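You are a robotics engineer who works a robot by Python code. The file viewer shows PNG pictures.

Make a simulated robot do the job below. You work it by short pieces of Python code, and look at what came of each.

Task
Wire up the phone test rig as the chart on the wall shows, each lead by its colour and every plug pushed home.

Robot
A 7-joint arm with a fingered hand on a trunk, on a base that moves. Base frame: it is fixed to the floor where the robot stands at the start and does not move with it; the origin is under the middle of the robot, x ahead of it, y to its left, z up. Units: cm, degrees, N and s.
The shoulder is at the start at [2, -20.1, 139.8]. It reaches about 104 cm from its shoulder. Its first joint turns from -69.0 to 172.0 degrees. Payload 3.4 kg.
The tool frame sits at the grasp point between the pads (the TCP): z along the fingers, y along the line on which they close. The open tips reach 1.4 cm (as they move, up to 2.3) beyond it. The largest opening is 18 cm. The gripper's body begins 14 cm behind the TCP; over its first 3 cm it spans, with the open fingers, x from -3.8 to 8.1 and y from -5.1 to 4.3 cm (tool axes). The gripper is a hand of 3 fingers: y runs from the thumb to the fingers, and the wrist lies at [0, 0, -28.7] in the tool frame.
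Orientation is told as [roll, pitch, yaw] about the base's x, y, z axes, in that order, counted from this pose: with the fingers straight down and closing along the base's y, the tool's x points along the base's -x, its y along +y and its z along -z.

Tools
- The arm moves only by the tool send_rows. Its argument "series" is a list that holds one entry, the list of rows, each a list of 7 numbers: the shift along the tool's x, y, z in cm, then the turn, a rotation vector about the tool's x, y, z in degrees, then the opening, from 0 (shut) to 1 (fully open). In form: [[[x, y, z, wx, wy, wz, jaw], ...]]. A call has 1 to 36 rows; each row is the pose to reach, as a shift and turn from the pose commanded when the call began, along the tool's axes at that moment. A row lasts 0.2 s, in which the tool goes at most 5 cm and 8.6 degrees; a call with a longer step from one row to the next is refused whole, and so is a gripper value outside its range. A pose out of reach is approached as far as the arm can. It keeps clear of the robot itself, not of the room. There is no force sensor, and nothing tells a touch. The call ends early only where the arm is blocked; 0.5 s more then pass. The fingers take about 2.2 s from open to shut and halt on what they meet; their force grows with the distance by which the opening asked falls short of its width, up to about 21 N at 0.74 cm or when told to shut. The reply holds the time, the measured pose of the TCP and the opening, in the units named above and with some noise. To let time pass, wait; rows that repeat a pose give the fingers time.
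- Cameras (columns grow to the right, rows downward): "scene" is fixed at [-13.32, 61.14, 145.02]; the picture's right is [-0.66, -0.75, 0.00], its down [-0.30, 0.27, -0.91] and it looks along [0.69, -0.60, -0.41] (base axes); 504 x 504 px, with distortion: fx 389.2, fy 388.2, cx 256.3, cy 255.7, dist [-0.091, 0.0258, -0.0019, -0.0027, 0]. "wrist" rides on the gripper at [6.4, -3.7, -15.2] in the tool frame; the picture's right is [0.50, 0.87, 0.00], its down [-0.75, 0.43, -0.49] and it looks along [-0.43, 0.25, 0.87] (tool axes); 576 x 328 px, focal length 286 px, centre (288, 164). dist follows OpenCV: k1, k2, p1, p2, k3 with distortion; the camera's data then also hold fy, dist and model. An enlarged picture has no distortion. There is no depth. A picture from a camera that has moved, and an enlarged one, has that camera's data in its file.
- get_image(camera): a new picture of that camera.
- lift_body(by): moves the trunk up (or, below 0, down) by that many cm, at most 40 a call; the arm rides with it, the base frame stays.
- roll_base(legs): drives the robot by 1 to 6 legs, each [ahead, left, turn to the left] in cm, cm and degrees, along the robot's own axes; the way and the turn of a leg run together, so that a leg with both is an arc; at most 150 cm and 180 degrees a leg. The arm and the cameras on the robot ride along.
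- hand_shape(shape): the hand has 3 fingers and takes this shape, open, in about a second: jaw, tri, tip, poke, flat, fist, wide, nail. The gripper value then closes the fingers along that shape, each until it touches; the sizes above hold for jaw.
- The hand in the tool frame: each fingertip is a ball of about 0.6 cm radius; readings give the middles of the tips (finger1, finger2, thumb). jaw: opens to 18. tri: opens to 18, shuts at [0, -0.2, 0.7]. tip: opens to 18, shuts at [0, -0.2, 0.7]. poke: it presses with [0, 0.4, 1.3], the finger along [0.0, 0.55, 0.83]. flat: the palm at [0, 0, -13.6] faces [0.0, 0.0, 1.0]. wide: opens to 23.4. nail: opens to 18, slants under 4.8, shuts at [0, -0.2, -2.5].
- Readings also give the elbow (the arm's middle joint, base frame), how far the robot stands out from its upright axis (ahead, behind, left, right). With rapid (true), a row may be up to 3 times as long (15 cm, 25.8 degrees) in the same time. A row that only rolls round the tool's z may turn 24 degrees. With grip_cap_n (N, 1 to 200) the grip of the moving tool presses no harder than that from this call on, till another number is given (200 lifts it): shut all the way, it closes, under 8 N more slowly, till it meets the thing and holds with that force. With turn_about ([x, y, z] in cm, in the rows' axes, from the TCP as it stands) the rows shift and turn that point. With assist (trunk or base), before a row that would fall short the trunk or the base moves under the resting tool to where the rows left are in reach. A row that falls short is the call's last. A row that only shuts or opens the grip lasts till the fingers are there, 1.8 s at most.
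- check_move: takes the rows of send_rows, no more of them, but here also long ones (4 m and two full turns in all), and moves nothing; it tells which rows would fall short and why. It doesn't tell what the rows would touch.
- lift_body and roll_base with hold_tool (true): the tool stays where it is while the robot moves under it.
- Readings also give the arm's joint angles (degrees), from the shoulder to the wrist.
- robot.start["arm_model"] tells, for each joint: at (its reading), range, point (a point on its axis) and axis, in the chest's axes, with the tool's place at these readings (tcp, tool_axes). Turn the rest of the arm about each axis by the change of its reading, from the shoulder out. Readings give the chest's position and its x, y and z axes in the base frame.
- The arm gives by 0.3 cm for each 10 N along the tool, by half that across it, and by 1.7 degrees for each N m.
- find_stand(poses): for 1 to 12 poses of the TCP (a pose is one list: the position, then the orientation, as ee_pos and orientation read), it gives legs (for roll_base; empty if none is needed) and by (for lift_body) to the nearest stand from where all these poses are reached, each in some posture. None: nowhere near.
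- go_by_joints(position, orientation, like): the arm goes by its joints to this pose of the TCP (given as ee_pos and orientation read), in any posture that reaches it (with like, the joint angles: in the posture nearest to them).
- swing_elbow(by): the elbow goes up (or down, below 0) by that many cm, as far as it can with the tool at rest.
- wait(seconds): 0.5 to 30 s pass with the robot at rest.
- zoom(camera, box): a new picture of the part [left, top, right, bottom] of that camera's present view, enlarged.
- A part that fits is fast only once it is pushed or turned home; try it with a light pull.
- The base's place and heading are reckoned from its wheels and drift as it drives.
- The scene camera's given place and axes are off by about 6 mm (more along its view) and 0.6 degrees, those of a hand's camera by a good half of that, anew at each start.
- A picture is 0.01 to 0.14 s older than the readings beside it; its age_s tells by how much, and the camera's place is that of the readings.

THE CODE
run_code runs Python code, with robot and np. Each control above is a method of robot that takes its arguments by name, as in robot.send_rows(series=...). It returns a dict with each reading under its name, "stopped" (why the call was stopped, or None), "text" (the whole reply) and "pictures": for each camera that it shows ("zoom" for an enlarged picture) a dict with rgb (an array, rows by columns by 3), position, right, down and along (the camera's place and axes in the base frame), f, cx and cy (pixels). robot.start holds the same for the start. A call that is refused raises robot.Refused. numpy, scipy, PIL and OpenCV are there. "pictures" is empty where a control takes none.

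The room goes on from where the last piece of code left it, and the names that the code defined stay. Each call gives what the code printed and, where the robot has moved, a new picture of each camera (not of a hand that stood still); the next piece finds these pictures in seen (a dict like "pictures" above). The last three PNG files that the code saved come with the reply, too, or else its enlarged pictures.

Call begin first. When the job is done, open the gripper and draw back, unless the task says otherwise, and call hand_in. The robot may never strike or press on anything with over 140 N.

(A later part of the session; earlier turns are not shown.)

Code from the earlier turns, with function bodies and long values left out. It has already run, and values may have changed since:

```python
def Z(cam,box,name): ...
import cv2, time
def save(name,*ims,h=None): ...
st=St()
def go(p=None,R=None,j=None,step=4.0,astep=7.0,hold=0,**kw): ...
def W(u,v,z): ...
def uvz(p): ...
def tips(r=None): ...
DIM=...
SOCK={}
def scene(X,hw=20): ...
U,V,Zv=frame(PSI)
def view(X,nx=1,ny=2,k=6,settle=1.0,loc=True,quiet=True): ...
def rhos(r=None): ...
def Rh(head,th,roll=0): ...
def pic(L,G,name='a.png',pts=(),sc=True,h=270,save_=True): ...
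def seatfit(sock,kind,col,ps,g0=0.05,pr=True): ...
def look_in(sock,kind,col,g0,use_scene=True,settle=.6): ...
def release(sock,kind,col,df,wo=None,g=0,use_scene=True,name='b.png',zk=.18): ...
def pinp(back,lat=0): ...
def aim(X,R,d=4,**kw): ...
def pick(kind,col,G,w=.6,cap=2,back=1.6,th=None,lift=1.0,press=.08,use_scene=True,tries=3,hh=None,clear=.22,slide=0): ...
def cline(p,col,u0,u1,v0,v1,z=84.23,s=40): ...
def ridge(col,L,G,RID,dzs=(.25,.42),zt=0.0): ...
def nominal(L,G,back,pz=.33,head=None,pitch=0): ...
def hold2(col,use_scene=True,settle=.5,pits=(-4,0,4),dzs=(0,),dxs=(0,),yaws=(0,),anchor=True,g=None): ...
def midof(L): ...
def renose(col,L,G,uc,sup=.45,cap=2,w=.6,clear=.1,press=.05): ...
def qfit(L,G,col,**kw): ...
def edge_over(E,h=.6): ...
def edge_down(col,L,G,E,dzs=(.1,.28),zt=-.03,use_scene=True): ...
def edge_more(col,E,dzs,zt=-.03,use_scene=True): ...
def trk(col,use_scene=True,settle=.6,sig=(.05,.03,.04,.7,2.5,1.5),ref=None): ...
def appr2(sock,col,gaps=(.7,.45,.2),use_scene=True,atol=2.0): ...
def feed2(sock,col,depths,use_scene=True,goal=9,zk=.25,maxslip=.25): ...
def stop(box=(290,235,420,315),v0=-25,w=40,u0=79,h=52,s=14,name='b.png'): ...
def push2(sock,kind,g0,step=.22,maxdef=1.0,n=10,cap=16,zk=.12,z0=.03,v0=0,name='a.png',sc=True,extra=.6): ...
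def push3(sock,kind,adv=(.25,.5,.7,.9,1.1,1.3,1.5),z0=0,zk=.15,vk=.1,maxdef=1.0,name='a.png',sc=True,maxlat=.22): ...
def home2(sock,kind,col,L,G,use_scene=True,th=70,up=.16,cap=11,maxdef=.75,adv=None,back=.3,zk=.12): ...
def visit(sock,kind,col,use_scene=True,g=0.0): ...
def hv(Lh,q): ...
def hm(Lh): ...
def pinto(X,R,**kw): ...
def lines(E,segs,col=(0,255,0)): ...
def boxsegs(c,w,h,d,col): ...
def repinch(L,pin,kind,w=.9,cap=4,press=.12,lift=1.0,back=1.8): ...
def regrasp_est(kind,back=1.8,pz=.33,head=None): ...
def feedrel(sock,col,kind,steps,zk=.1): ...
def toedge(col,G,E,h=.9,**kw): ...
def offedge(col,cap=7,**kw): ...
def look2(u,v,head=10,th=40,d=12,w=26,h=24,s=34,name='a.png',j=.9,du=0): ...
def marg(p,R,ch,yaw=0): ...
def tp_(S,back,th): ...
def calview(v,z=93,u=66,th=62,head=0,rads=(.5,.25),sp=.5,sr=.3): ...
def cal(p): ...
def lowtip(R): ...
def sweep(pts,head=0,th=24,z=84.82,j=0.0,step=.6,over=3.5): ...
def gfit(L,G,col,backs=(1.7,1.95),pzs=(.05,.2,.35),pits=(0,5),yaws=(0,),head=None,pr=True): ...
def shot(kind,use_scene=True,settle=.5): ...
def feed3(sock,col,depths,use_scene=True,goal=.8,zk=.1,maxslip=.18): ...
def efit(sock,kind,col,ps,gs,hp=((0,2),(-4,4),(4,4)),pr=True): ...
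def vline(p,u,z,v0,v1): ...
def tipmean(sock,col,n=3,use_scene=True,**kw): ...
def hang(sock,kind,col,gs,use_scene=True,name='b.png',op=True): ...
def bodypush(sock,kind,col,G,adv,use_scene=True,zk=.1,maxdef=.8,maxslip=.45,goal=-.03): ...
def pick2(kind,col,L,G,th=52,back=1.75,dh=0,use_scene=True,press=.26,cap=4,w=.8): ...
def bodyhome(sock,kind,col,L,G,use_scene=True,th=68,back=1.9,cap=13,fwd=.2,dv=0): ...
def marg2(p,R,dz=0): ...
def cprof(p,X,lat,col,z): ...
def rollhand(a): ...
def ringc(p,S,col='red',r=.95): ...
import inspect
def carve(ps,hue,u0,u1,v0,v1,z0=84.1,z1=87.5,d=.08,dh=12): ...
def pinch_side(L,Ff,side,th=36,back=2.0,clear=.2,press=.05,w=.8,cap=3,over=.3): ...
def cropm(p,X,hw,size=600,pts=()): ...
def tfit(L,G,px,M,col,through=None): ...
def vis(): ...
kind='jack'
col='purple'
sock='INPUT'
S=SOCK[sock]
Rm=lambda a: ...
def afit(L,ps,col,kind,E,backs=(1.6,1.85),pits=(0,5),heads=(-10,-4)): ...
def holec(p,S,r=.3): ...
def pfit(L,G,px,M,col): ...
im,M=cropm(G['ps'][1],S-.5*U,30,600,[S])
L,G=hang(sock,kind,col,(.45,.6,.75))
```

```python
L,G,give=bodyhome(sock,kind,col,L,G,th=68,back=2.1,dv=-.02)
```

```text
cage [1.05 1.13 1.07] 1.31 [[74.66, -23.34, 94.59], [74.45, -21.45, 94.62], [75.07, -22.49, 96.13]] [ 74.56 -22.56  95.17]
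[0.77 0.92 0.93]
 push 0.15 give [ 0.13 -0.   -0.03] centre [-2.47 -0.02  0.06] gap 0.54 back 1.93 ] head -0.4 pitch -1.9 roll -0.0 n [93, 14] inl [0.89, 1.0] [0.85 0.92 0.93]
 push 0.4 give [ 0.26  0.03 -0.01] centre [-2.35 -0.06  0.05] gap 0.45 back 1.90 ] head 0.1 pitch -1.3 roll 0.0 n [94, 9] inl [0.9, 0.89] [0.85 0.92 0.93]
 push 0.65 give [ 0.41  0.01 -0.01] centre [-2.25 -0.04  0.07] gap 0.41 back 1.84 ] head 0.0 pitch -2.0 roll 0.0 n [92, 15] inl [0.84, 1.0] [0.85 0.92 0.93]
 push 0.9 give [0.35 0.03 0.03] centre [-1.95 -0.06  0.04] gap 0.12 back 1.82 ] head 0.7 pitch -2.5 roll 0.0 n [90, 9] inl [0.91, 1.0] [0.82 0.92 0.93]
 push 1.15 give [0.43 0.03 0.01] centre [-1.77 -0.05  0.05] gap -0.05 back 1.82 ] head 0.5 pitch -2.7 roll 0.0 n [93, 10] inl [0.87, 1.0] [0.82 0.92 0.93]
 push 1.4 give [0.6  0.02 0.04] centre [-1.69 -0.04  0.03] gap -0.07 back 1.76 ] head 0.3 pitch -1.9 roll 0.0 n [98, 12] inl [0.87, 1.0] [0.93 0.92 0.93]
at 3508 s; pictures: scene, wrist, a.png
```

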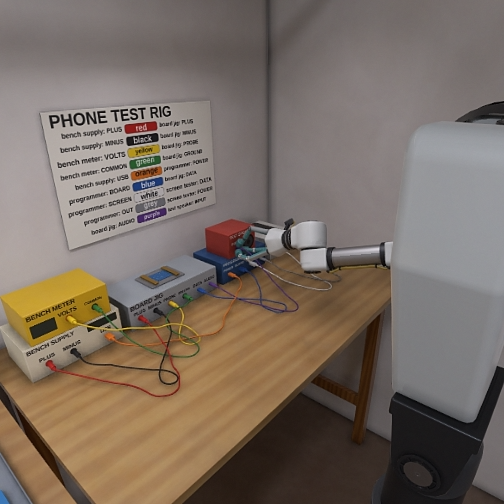

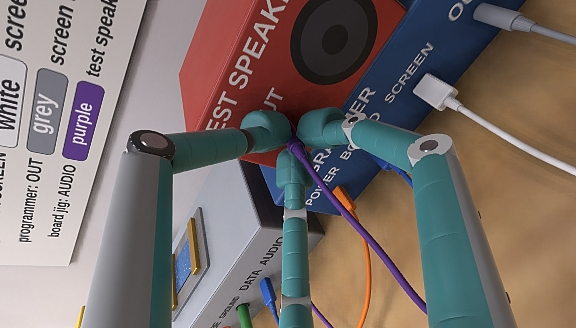

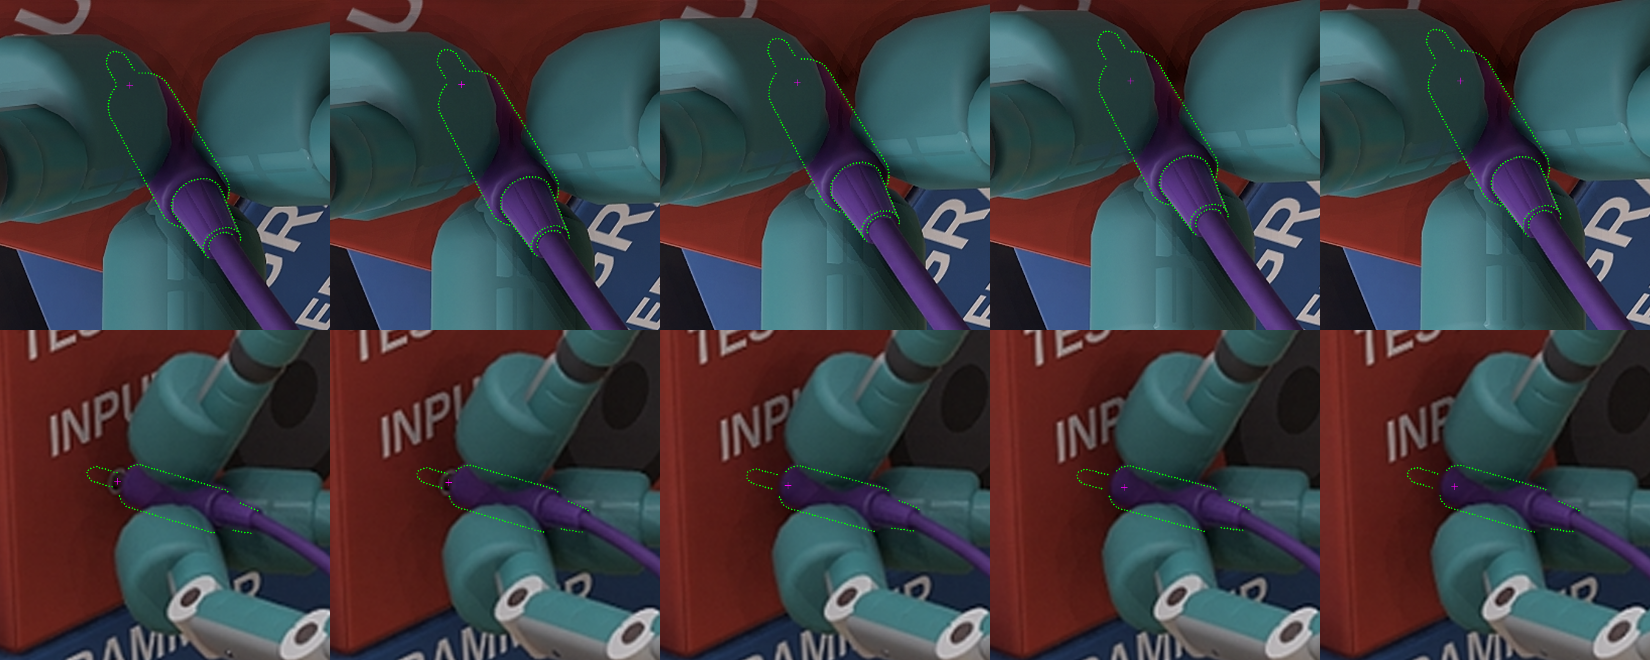

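```python
L,G=release(sock,kind,col,give,g=0)
G=efit(sock,kind,col,G['ps'],(-.08,.05,.2))
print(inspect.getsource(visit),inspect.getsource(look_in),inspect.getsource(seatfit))
print({k:uvz(v_).round(2).tolist() for k,v_ in SOCK.items()},list(DIM))
```

```text
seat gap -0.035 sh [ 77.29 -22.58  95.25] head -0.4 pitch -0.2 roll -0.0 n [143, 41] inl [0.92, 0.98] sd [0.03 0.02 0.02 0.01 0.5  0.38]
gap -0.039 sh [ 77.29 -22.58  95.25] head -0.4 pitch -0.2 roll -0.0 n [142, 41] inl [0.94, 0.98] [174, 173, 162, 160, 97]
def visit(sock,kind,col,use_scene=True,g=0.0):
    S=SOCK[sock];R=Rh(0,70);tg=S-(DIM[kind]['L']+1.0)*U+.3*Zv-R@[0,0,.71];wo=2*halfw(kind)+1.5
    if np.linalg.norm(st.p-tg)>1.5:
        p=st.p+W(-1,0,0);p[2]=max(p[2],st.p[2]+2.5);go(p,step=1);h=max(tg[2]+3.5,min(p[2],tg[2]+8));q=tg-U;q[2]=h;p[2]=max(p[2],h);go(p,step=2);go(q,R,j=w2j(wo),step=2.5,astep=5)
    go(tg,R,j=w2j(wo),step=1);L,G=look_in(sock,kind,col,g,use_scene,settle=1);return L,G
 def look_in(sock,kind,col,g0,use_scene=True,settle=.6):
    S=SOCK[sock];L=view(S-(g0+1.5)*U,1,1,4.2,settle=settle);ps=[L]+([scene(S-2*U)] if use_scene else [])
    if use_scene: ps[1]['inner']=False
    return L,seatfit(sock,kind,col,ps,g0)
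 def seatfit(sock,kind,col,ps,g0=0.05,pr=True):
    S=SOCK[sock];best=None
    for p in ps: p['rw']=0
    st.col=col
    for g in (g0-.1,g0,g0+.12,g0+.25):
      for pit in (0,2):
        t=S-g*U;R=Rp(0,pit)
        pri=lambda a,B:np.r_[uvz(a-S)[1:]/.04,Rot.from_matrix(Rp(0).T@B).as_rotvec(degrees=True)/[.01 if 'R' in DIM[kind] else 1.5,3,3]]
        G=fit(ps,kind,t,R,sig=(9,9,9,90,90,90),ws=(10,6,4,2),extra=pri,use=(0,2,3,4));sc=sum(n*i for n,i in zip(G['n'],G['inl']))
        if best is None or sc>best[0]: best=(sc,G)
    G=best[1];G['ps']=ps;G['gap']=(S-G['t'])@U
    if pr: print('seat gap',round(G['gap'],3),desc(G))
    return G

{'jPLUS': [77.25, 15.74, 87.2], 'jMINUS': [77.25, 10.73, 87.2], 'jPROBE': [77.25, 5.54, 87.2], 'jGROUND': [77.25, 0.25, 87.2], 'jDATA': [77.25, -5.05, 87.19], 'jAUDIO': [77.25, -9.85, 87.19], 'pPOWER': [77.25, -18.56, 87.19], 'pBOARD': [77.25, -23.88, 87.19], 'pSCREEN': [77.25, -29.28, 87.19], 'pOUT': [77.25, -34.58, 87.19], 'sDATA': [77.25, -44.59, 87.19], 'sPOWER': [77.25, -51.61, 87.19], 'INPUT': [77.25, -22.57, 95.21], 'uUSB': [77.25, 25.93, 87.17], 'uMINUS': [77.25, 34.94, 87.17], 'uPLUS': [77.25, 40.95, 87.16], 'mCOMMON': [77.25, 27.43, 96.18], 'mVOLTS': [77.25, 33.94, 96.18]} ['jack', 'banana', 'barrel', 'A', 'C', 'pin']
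at 3512 s; pictures: scene, wrist, b.png
```

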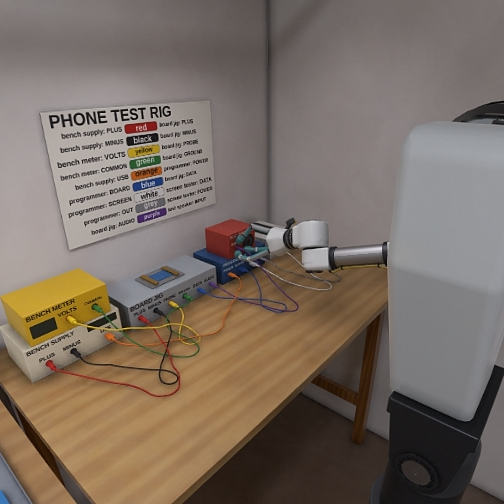

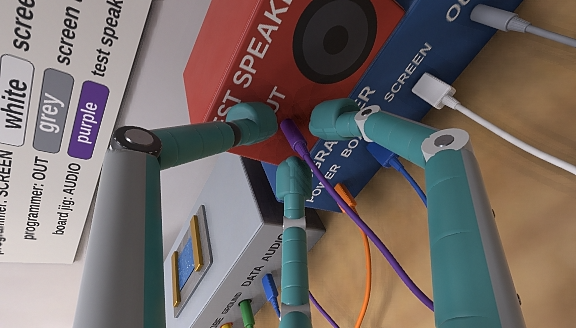

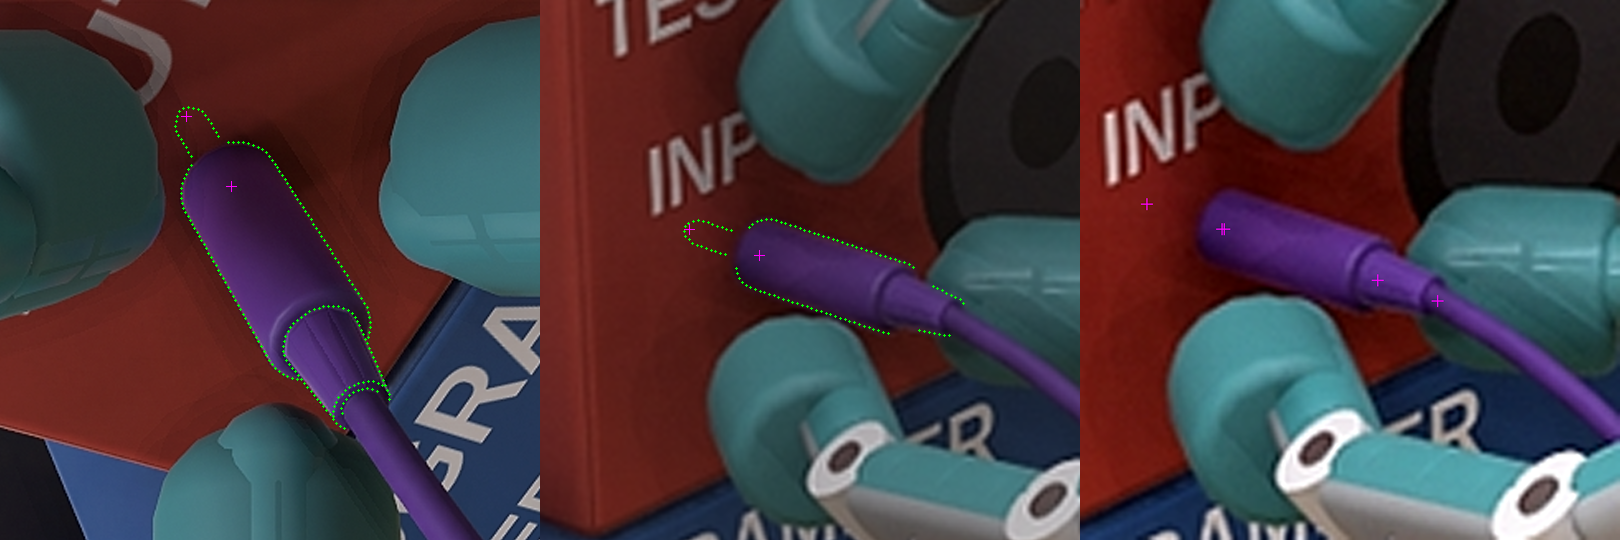

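```python
go(st.p+W(-.6,0,2.4),step=.6);go(st.p+W(-3,0,3),Rh(0,55),step=1.2)
PL=dict(sPOWER=('barrel','grey'),sDATA=('C','white'),pOUT=('barrel','grey'),pSCREEN=('A','white'),pBOARD=('A','blue'),pPOWER=('C','orange'),INPUT=('jack','purple'),jAUDIO=('jack','purple'),jDATA=('C','blue'),jGROUND=('banana','green'),jPROBE=('banana','yellow'),jMINUS=('banana','black'),jPLUS=('banana','red'),uUSB=('A','orange'),mCOMMON=('banana','green'),mVOLTS=('banana','yellow'),uMINUS=('banana','black'),uPLUS=('banana','red'))
GAP={}
def checkp(sk,d,head=0,th=45,dv=0):
    kd,cl=PL[sk];S_=SOCK[sk];aim(S_-2*U+dv*V,Rh(head,th),d=d,j=.5,step=2.5,astep=5)
    L=view(S_-1.5*U,1,1,6,settle=1.0);Zs=scene(S_-2*U);Zs['inner']=False
    G=seatfit(sk,kd,cl,[L,Zs],0.0,pr=False);GAP[sk]=G['gap'];print(sk,cl,'gap',round(G['gap'],2),G['n'],G['inl'],'hand z',round(st.p[2]))
    return np.vstack([cv2.resize(i,(300,300)) for i in pic(L,G,save_=False,pts=[S_])])
go(W(70,-30,103),Rh(0,45),j=.5,step=2)
ims=[checkp(k_,9,head=h_) for k_,h_ in (('pOUT',0),('sDATA',-10),('sPOWER',-15))]
go(st.p+W(-3,0,6),step=2)
go(W(68,-31,102),Rh(0,45),step=2.5)
ims+=[checkp('pSCREEN',9)]
save('a.png',*ims);print(st.r['joint angles'])
```

```text
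pOUT grey gap -0.07 [144, 50] [0.94, 1.0] hand z 94
sDATA white gap 0.04 [142, 48] [0.92, 1.0] hand z 94
HALT None ['out of reach, approached as far as the arm can: row 1 (row 1: joint 7 at its end (1 is at the shoulder); short by 2.0 cm and 1.0 degrees)'] [-0.82  6.27  0.15] [-0.18  0.31  5.  ]
clock: 3523.9
ee_pos: [76.48, -36.68, 94.45]
orientation: [-44.7, 0.2, 88.4]
gripper_width: 8.92
shape: jaw
fingertips: [[4.45, 2.41, 0.82], [-4.38, 2.52, 0.71], [-0.03, -5.13, 0.74]]
joint angles: [69.7, 66.4, -96.7, 60.7, 86.9, -19.2, -169.8]
elbow: [22.9, -26.62, 129.43]
out of reach, approached as far as the arm can: row 1 (row 1: joint 7 at its end (1 is at the shoulder); short by 2.0 cm and 1.0 degrees)
joints allow a turn about the tool's z of: [340.0, 0.0]
trunk travel left (down, up): [-47.0, 7.3]
robot x, y, heading: [-4.24, 24.08, 8.7]
stands out: [75.5, 28.3, 26.0, 78.6]
chest position: [-3.07, 23.18, 136.68]
chest axes: [[0.9894, 0.145, -0.0052], [-0.1449, 0.9894, 0.0067], [0.0061, -0.0058, 1.0]]
Traceback (most recent call last):
  File "code392", line 5, in checkp
    kd,cl=PL[sk];S_=SOCK[sk];aim(S_-2*U+dv*V,Rh(head,th),d=d,j=.5,step=2.5,astep=5)
                             ~~~^^^^^^^^^^^^^^^^^^^^^^^^^^^^^^^^^^^^^^^^^^^^^^^^^^^
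  File "code121", line 2, in aim
    a=R@(-CN/np.linalg.norm(CN));go(np.array(X)-d*a,R,**kw)
                                 ~~^^^^^^^^^^^^^^^^^^^^^^^^
  File "code6", line 41, in go
    return run(seq,**kw)
  File "code10", line 12, in run
    sync(robot.wait(seconds=1));raise Halt()
                                ^^^^^^^^^^^^
Halt
at 3525 s; pictures: scene, wrist, 5553_zoom.png, 5557_zoom.png, 5558_zoom.png
```

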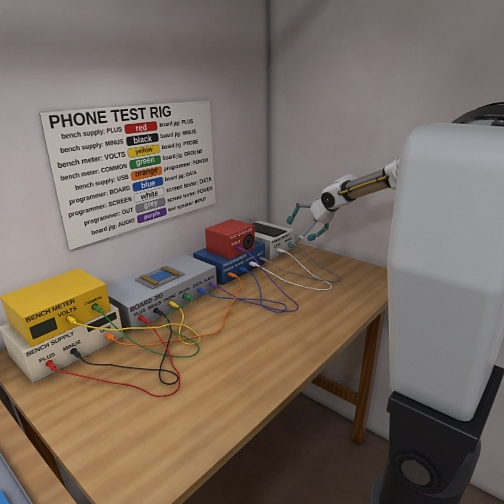

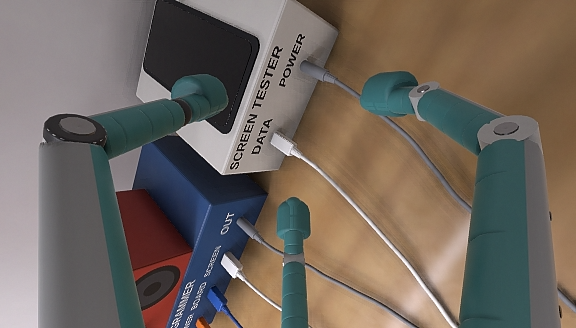

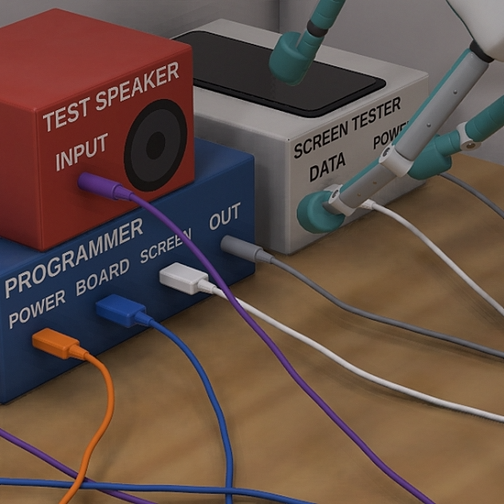

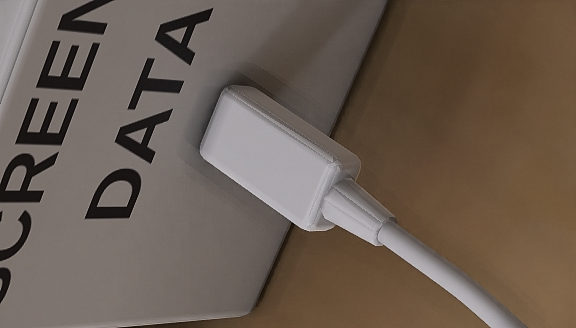

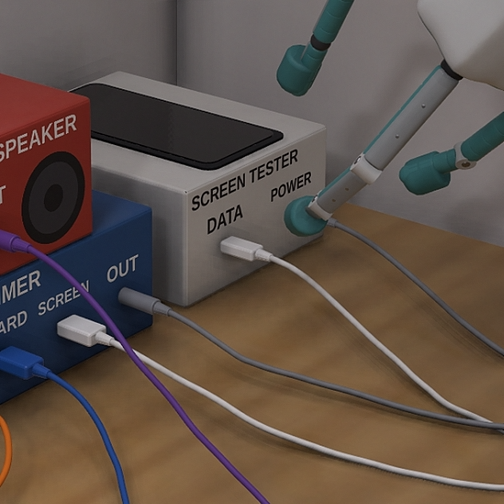

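```python
def here(sk):
    kd,cl=PL[sk];S_=SOCK[sk]
    L=view(S_-1.5*U,1,1,6,settle=.8);Zs=scene(S_-2*U);Zs['inner']=False
    G=seatfit(sk,kd,cl,[L,Zs],0.0,pr=False);GAP[sk]=G['gap'];print(sk,cl,'gap',round(G['gap'],2),G['n'],G['inl'],'hand z',round(st.p[2]))
    return np.vstack([cv2.resize(i,(300,300)) for i in pic(L,G,save_=False,pts=[S_])])
go(st.p+W(-1,1,2),Rh(-20,45),step=1)
ims=[here('sPOWER'),here('sDATA'),here('pOUT')]
go(W(70,-41,103),Rh(-15,45),step=2)
aim(SOCK['pBOARD']-2*U-2*V,Rh(-5,45),d=18,j=.6,step=2.5);print(uvz(st.p),tips().round(0).tolist())
ims+=[here(k_) for k_ in('pSCREEN','pBOARD','pPOWER','INPUT')]
save('a.png',*ims[:4]);save('b.png',*ims[4:]);print(st.r['joint angles'])
```

```text
sPOWER grey gap -0.06 [146, 26] [0.86, 0.96] hand z 96
sDATA white gap 0.06 [133, 48] [0.93, 1.0] hand z 96
pOUT grey gap -0.04 [84, 50] [1.0, 0.94] hand z 96
[ 66.03 -31.92 101.42] [[64.0, -37.0, 99.0], [65.0, -27.0, 99.0], [71.0, -32.0, 105.0]]
pSCREEN white gap 0.03 [115, 51] [0.96, 1.0] hand z 101
pBOARD blue gap 0.0 [108, 53] [0.89, 0.96] hand z 101
pPOWER orange gap 0.03 [94, 52] [0.89, 1.0] hand z 101
INPUT purple gap -0.04 [129, 54] [0.94, 1.0] hand z 101
[72.3, 80.4, -97.5, 99.1, 42.8, -29.8, -125.5]
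at 3536 s; pictures: scene, wrist, a.png, b.png
```

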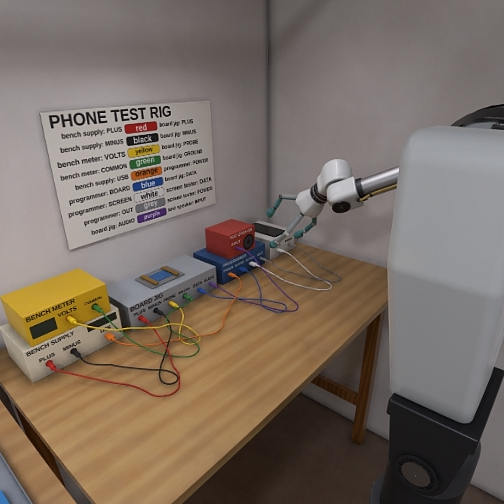

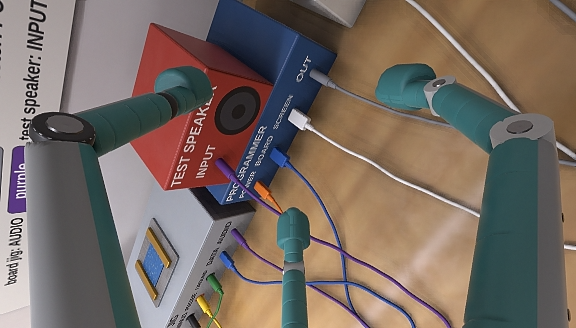

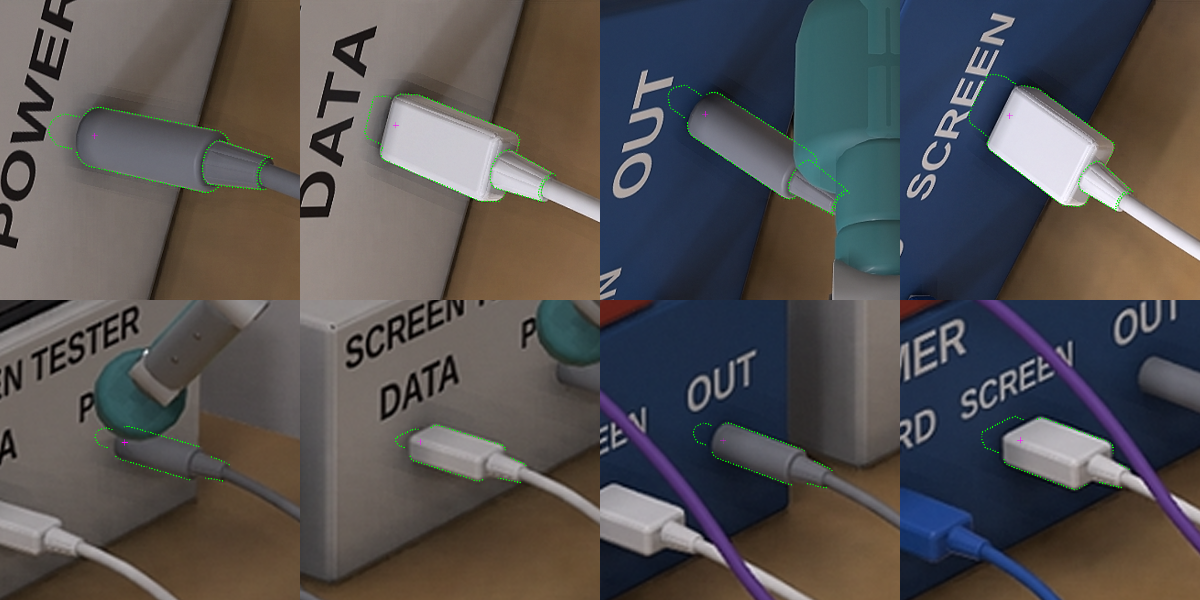

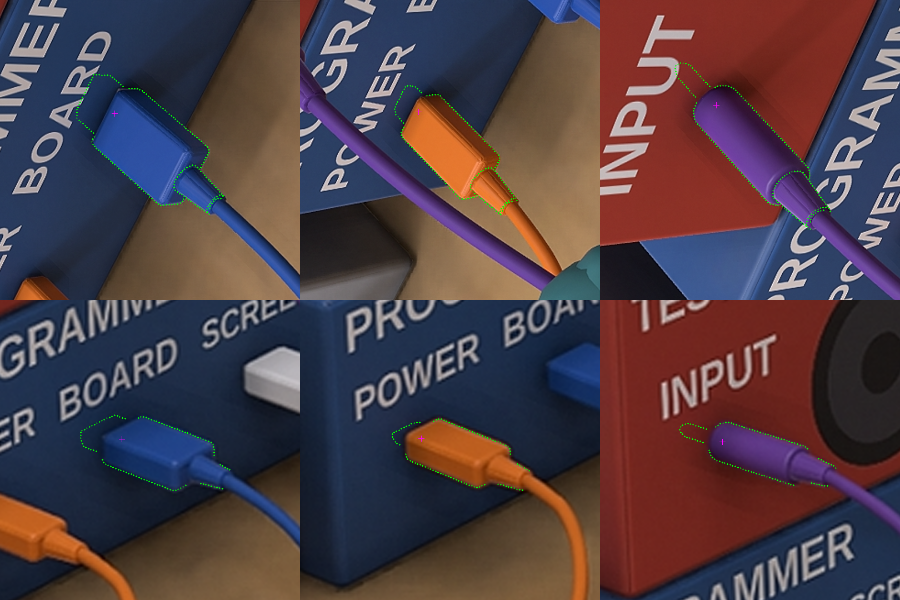

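```python
go(W(65,-22,104),Rh(0,45),step=2.5)
aim(SOCK['jDATA']-2*U-2*V,Rh(0,45),d=17,j=.6,step=2.5);print(uvz(st.p))
ims=[here(k_) for k_ in('jAUDIO','jDATA')]
go(st.p+W(0,10,1.5),step=2.5);ims+=[here(k_) for k_ in('jGROUND','jPROBE')]
go(st.p+W(0,10,1.5),step=2.5);ims+=[here(k_) for k_ in('jMINUS','jPLUS')]
go(st.p+W(0,12,2),step=2.5);ims+=[here(k_) for k_ in('uUSB','mCOMMON')];print(uvz(st.p))
go(st.p+W(0,11,0),step=2.5);ims+=[here(k_) for k_ in('mVOLTS','uMINUS','uPLUS')]
save('a.png',*ims[:6]);save('b.png',*ims[6:]);print(st.r['joint angles'])
```

```text
[ 67.07 -13.49 100.63]
jAUDIO purple gap -0.03 [116, 55] [0.94, 1.0] hand z 101
jDATA blue gap 0.03 [108, 56] [0.98, 1.0] hand z 101
jGROUND green gap -0.05 [114, 61] [0.92, 1.0] hand z 102
jPROBE yellow gap -0.05 [113, 61] [0.92, 0.98] hand z 102
jMINUS black gap -0.04 [111, 64] [0.95, 0.98] hand z 104
jPLUS red gap -0.03 [109, 66] [0.9, 0.97] hand z 104
uUSB orange gap 0.02 [88, 60] [0.84, 0.88] hand z 106
mCOMMON green gap -0.05 [124, 69] [0.93, 0.94] hand z 106
[ 67.07  18.51 105.63]
mVOLTS yellow gap -0.06 [135, 69] [0.87, 0.99] hand z 106
uMINUS black gap -0.05 [106, 68] [0.85, 0.93] hand z 106
uPLUS red gap -0.1 [93, 70] [0.77, 1.0] hand z 106
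[74.4, 19.1, -95.7, 105.6, 27.2, -84.7, -86.9]
at 3555 s; pictures: scene, wrist, a.png, b.png
```

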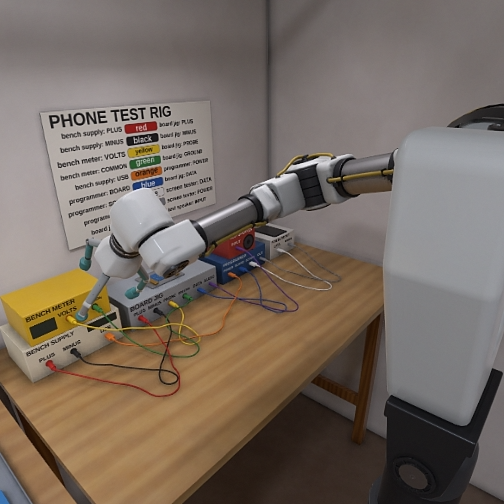

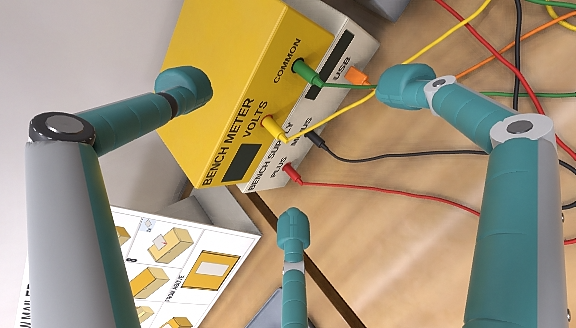

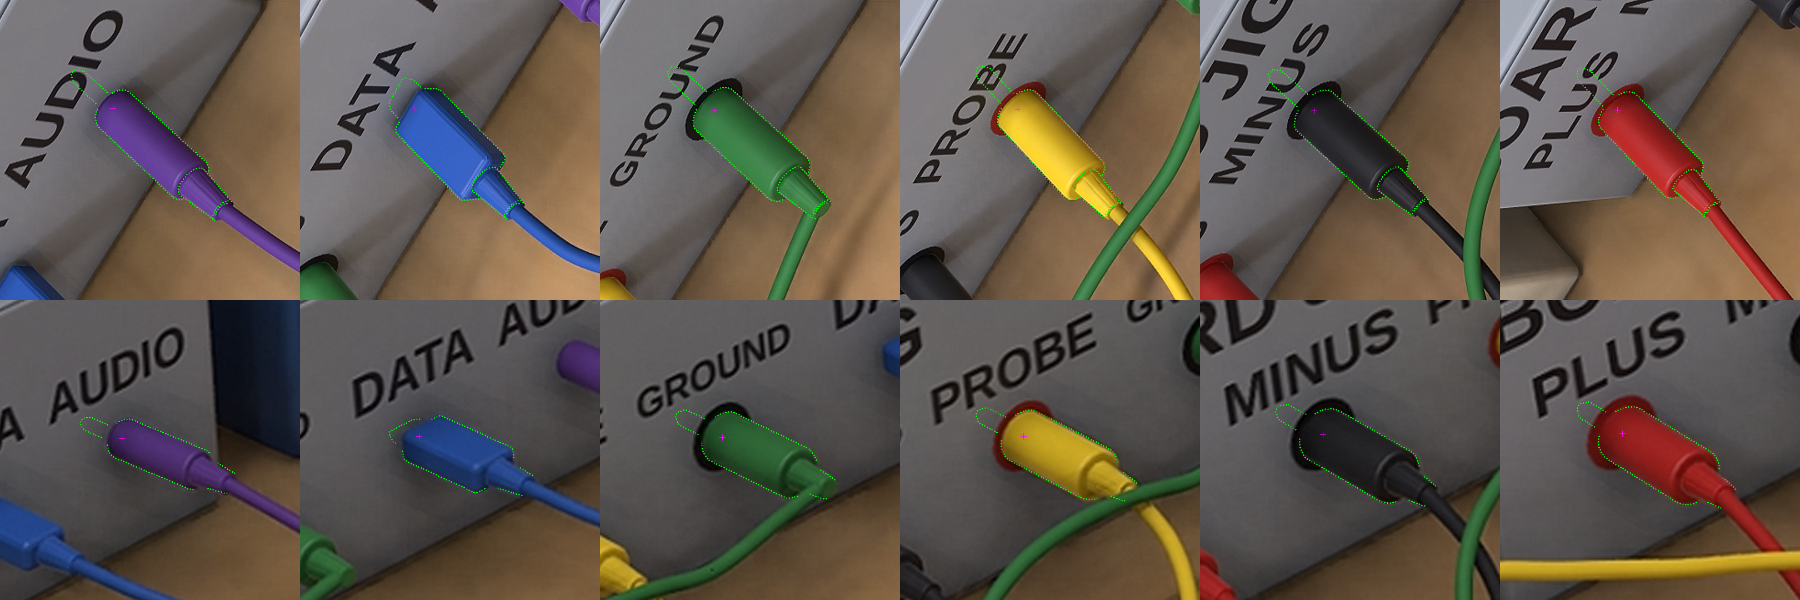

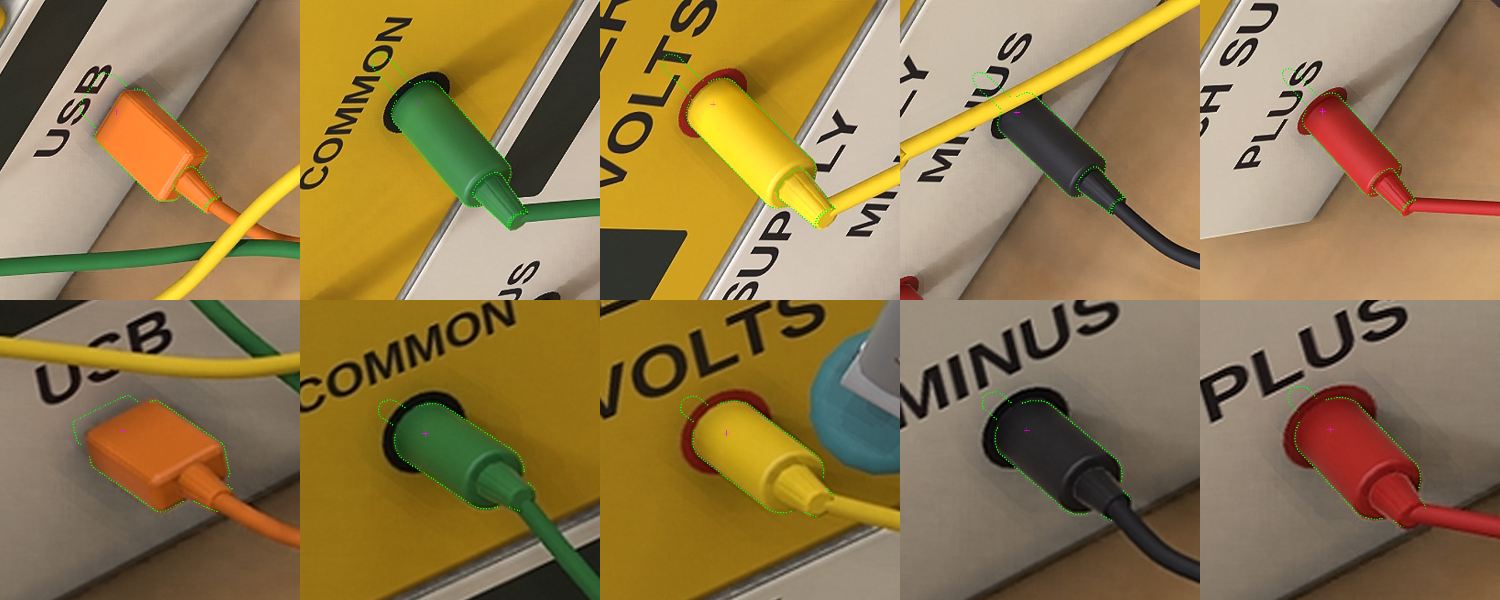

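```python
go(W(58,18,112),Rh(0,40),step=2.5)
go(W(50,-14,116),Rh(-5,35),j=1.0,step=2.5,hold=3)
st.r=robot.wait(seconds=5);print(st.r['gripper_width'],uvz(st.p),st.r['joint angles'])
Z('scene',(35,85,225,275),'a.png');Z('scene',(0,255,210,420),'b.png');Z('scene',(180,205,350,335),'c.png')
```

```text
17.95 [ 50. -14. 116.] [8.8, 70.0, -0.5, 143.1, 54.5, -91.1, -127.2]
at 3566 s; pictures: scene, wrist, a.png, b.png, c.png
```

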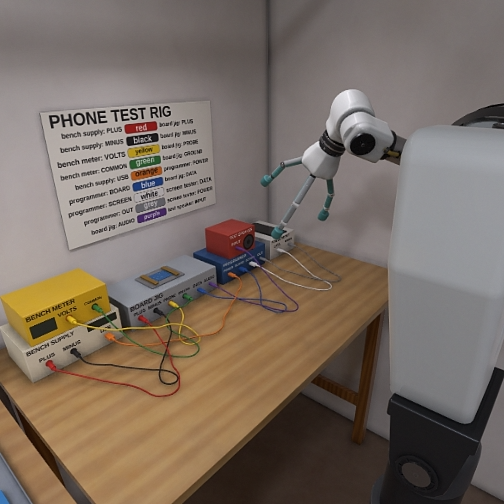

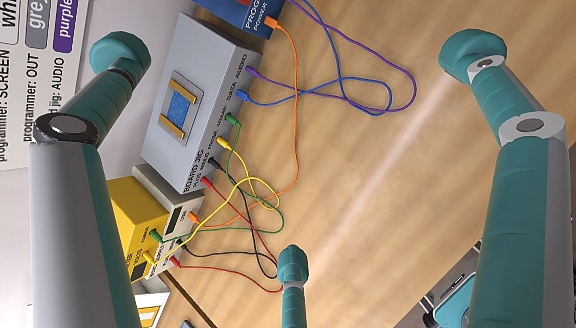

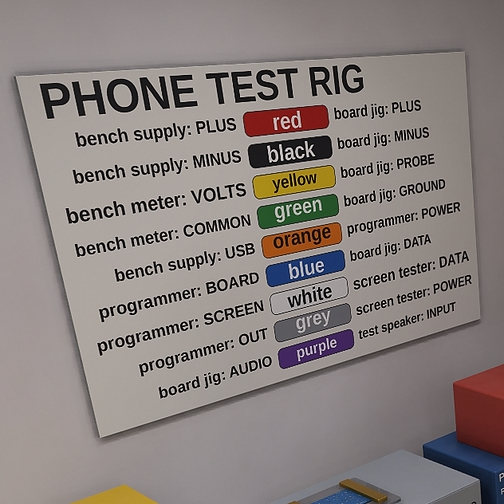

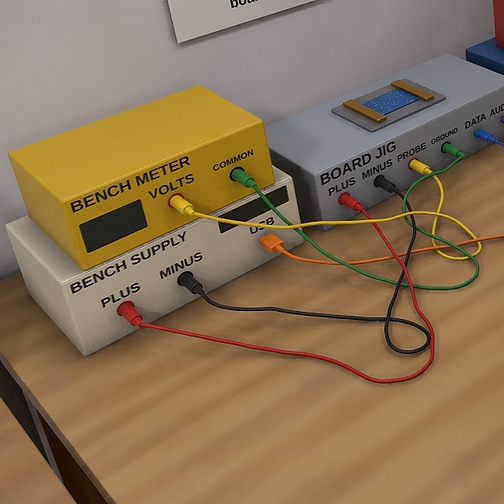

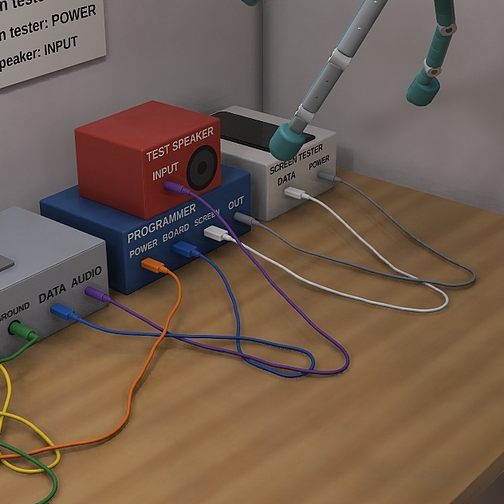

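Request:
hand_in()

```text
Handed in.
```

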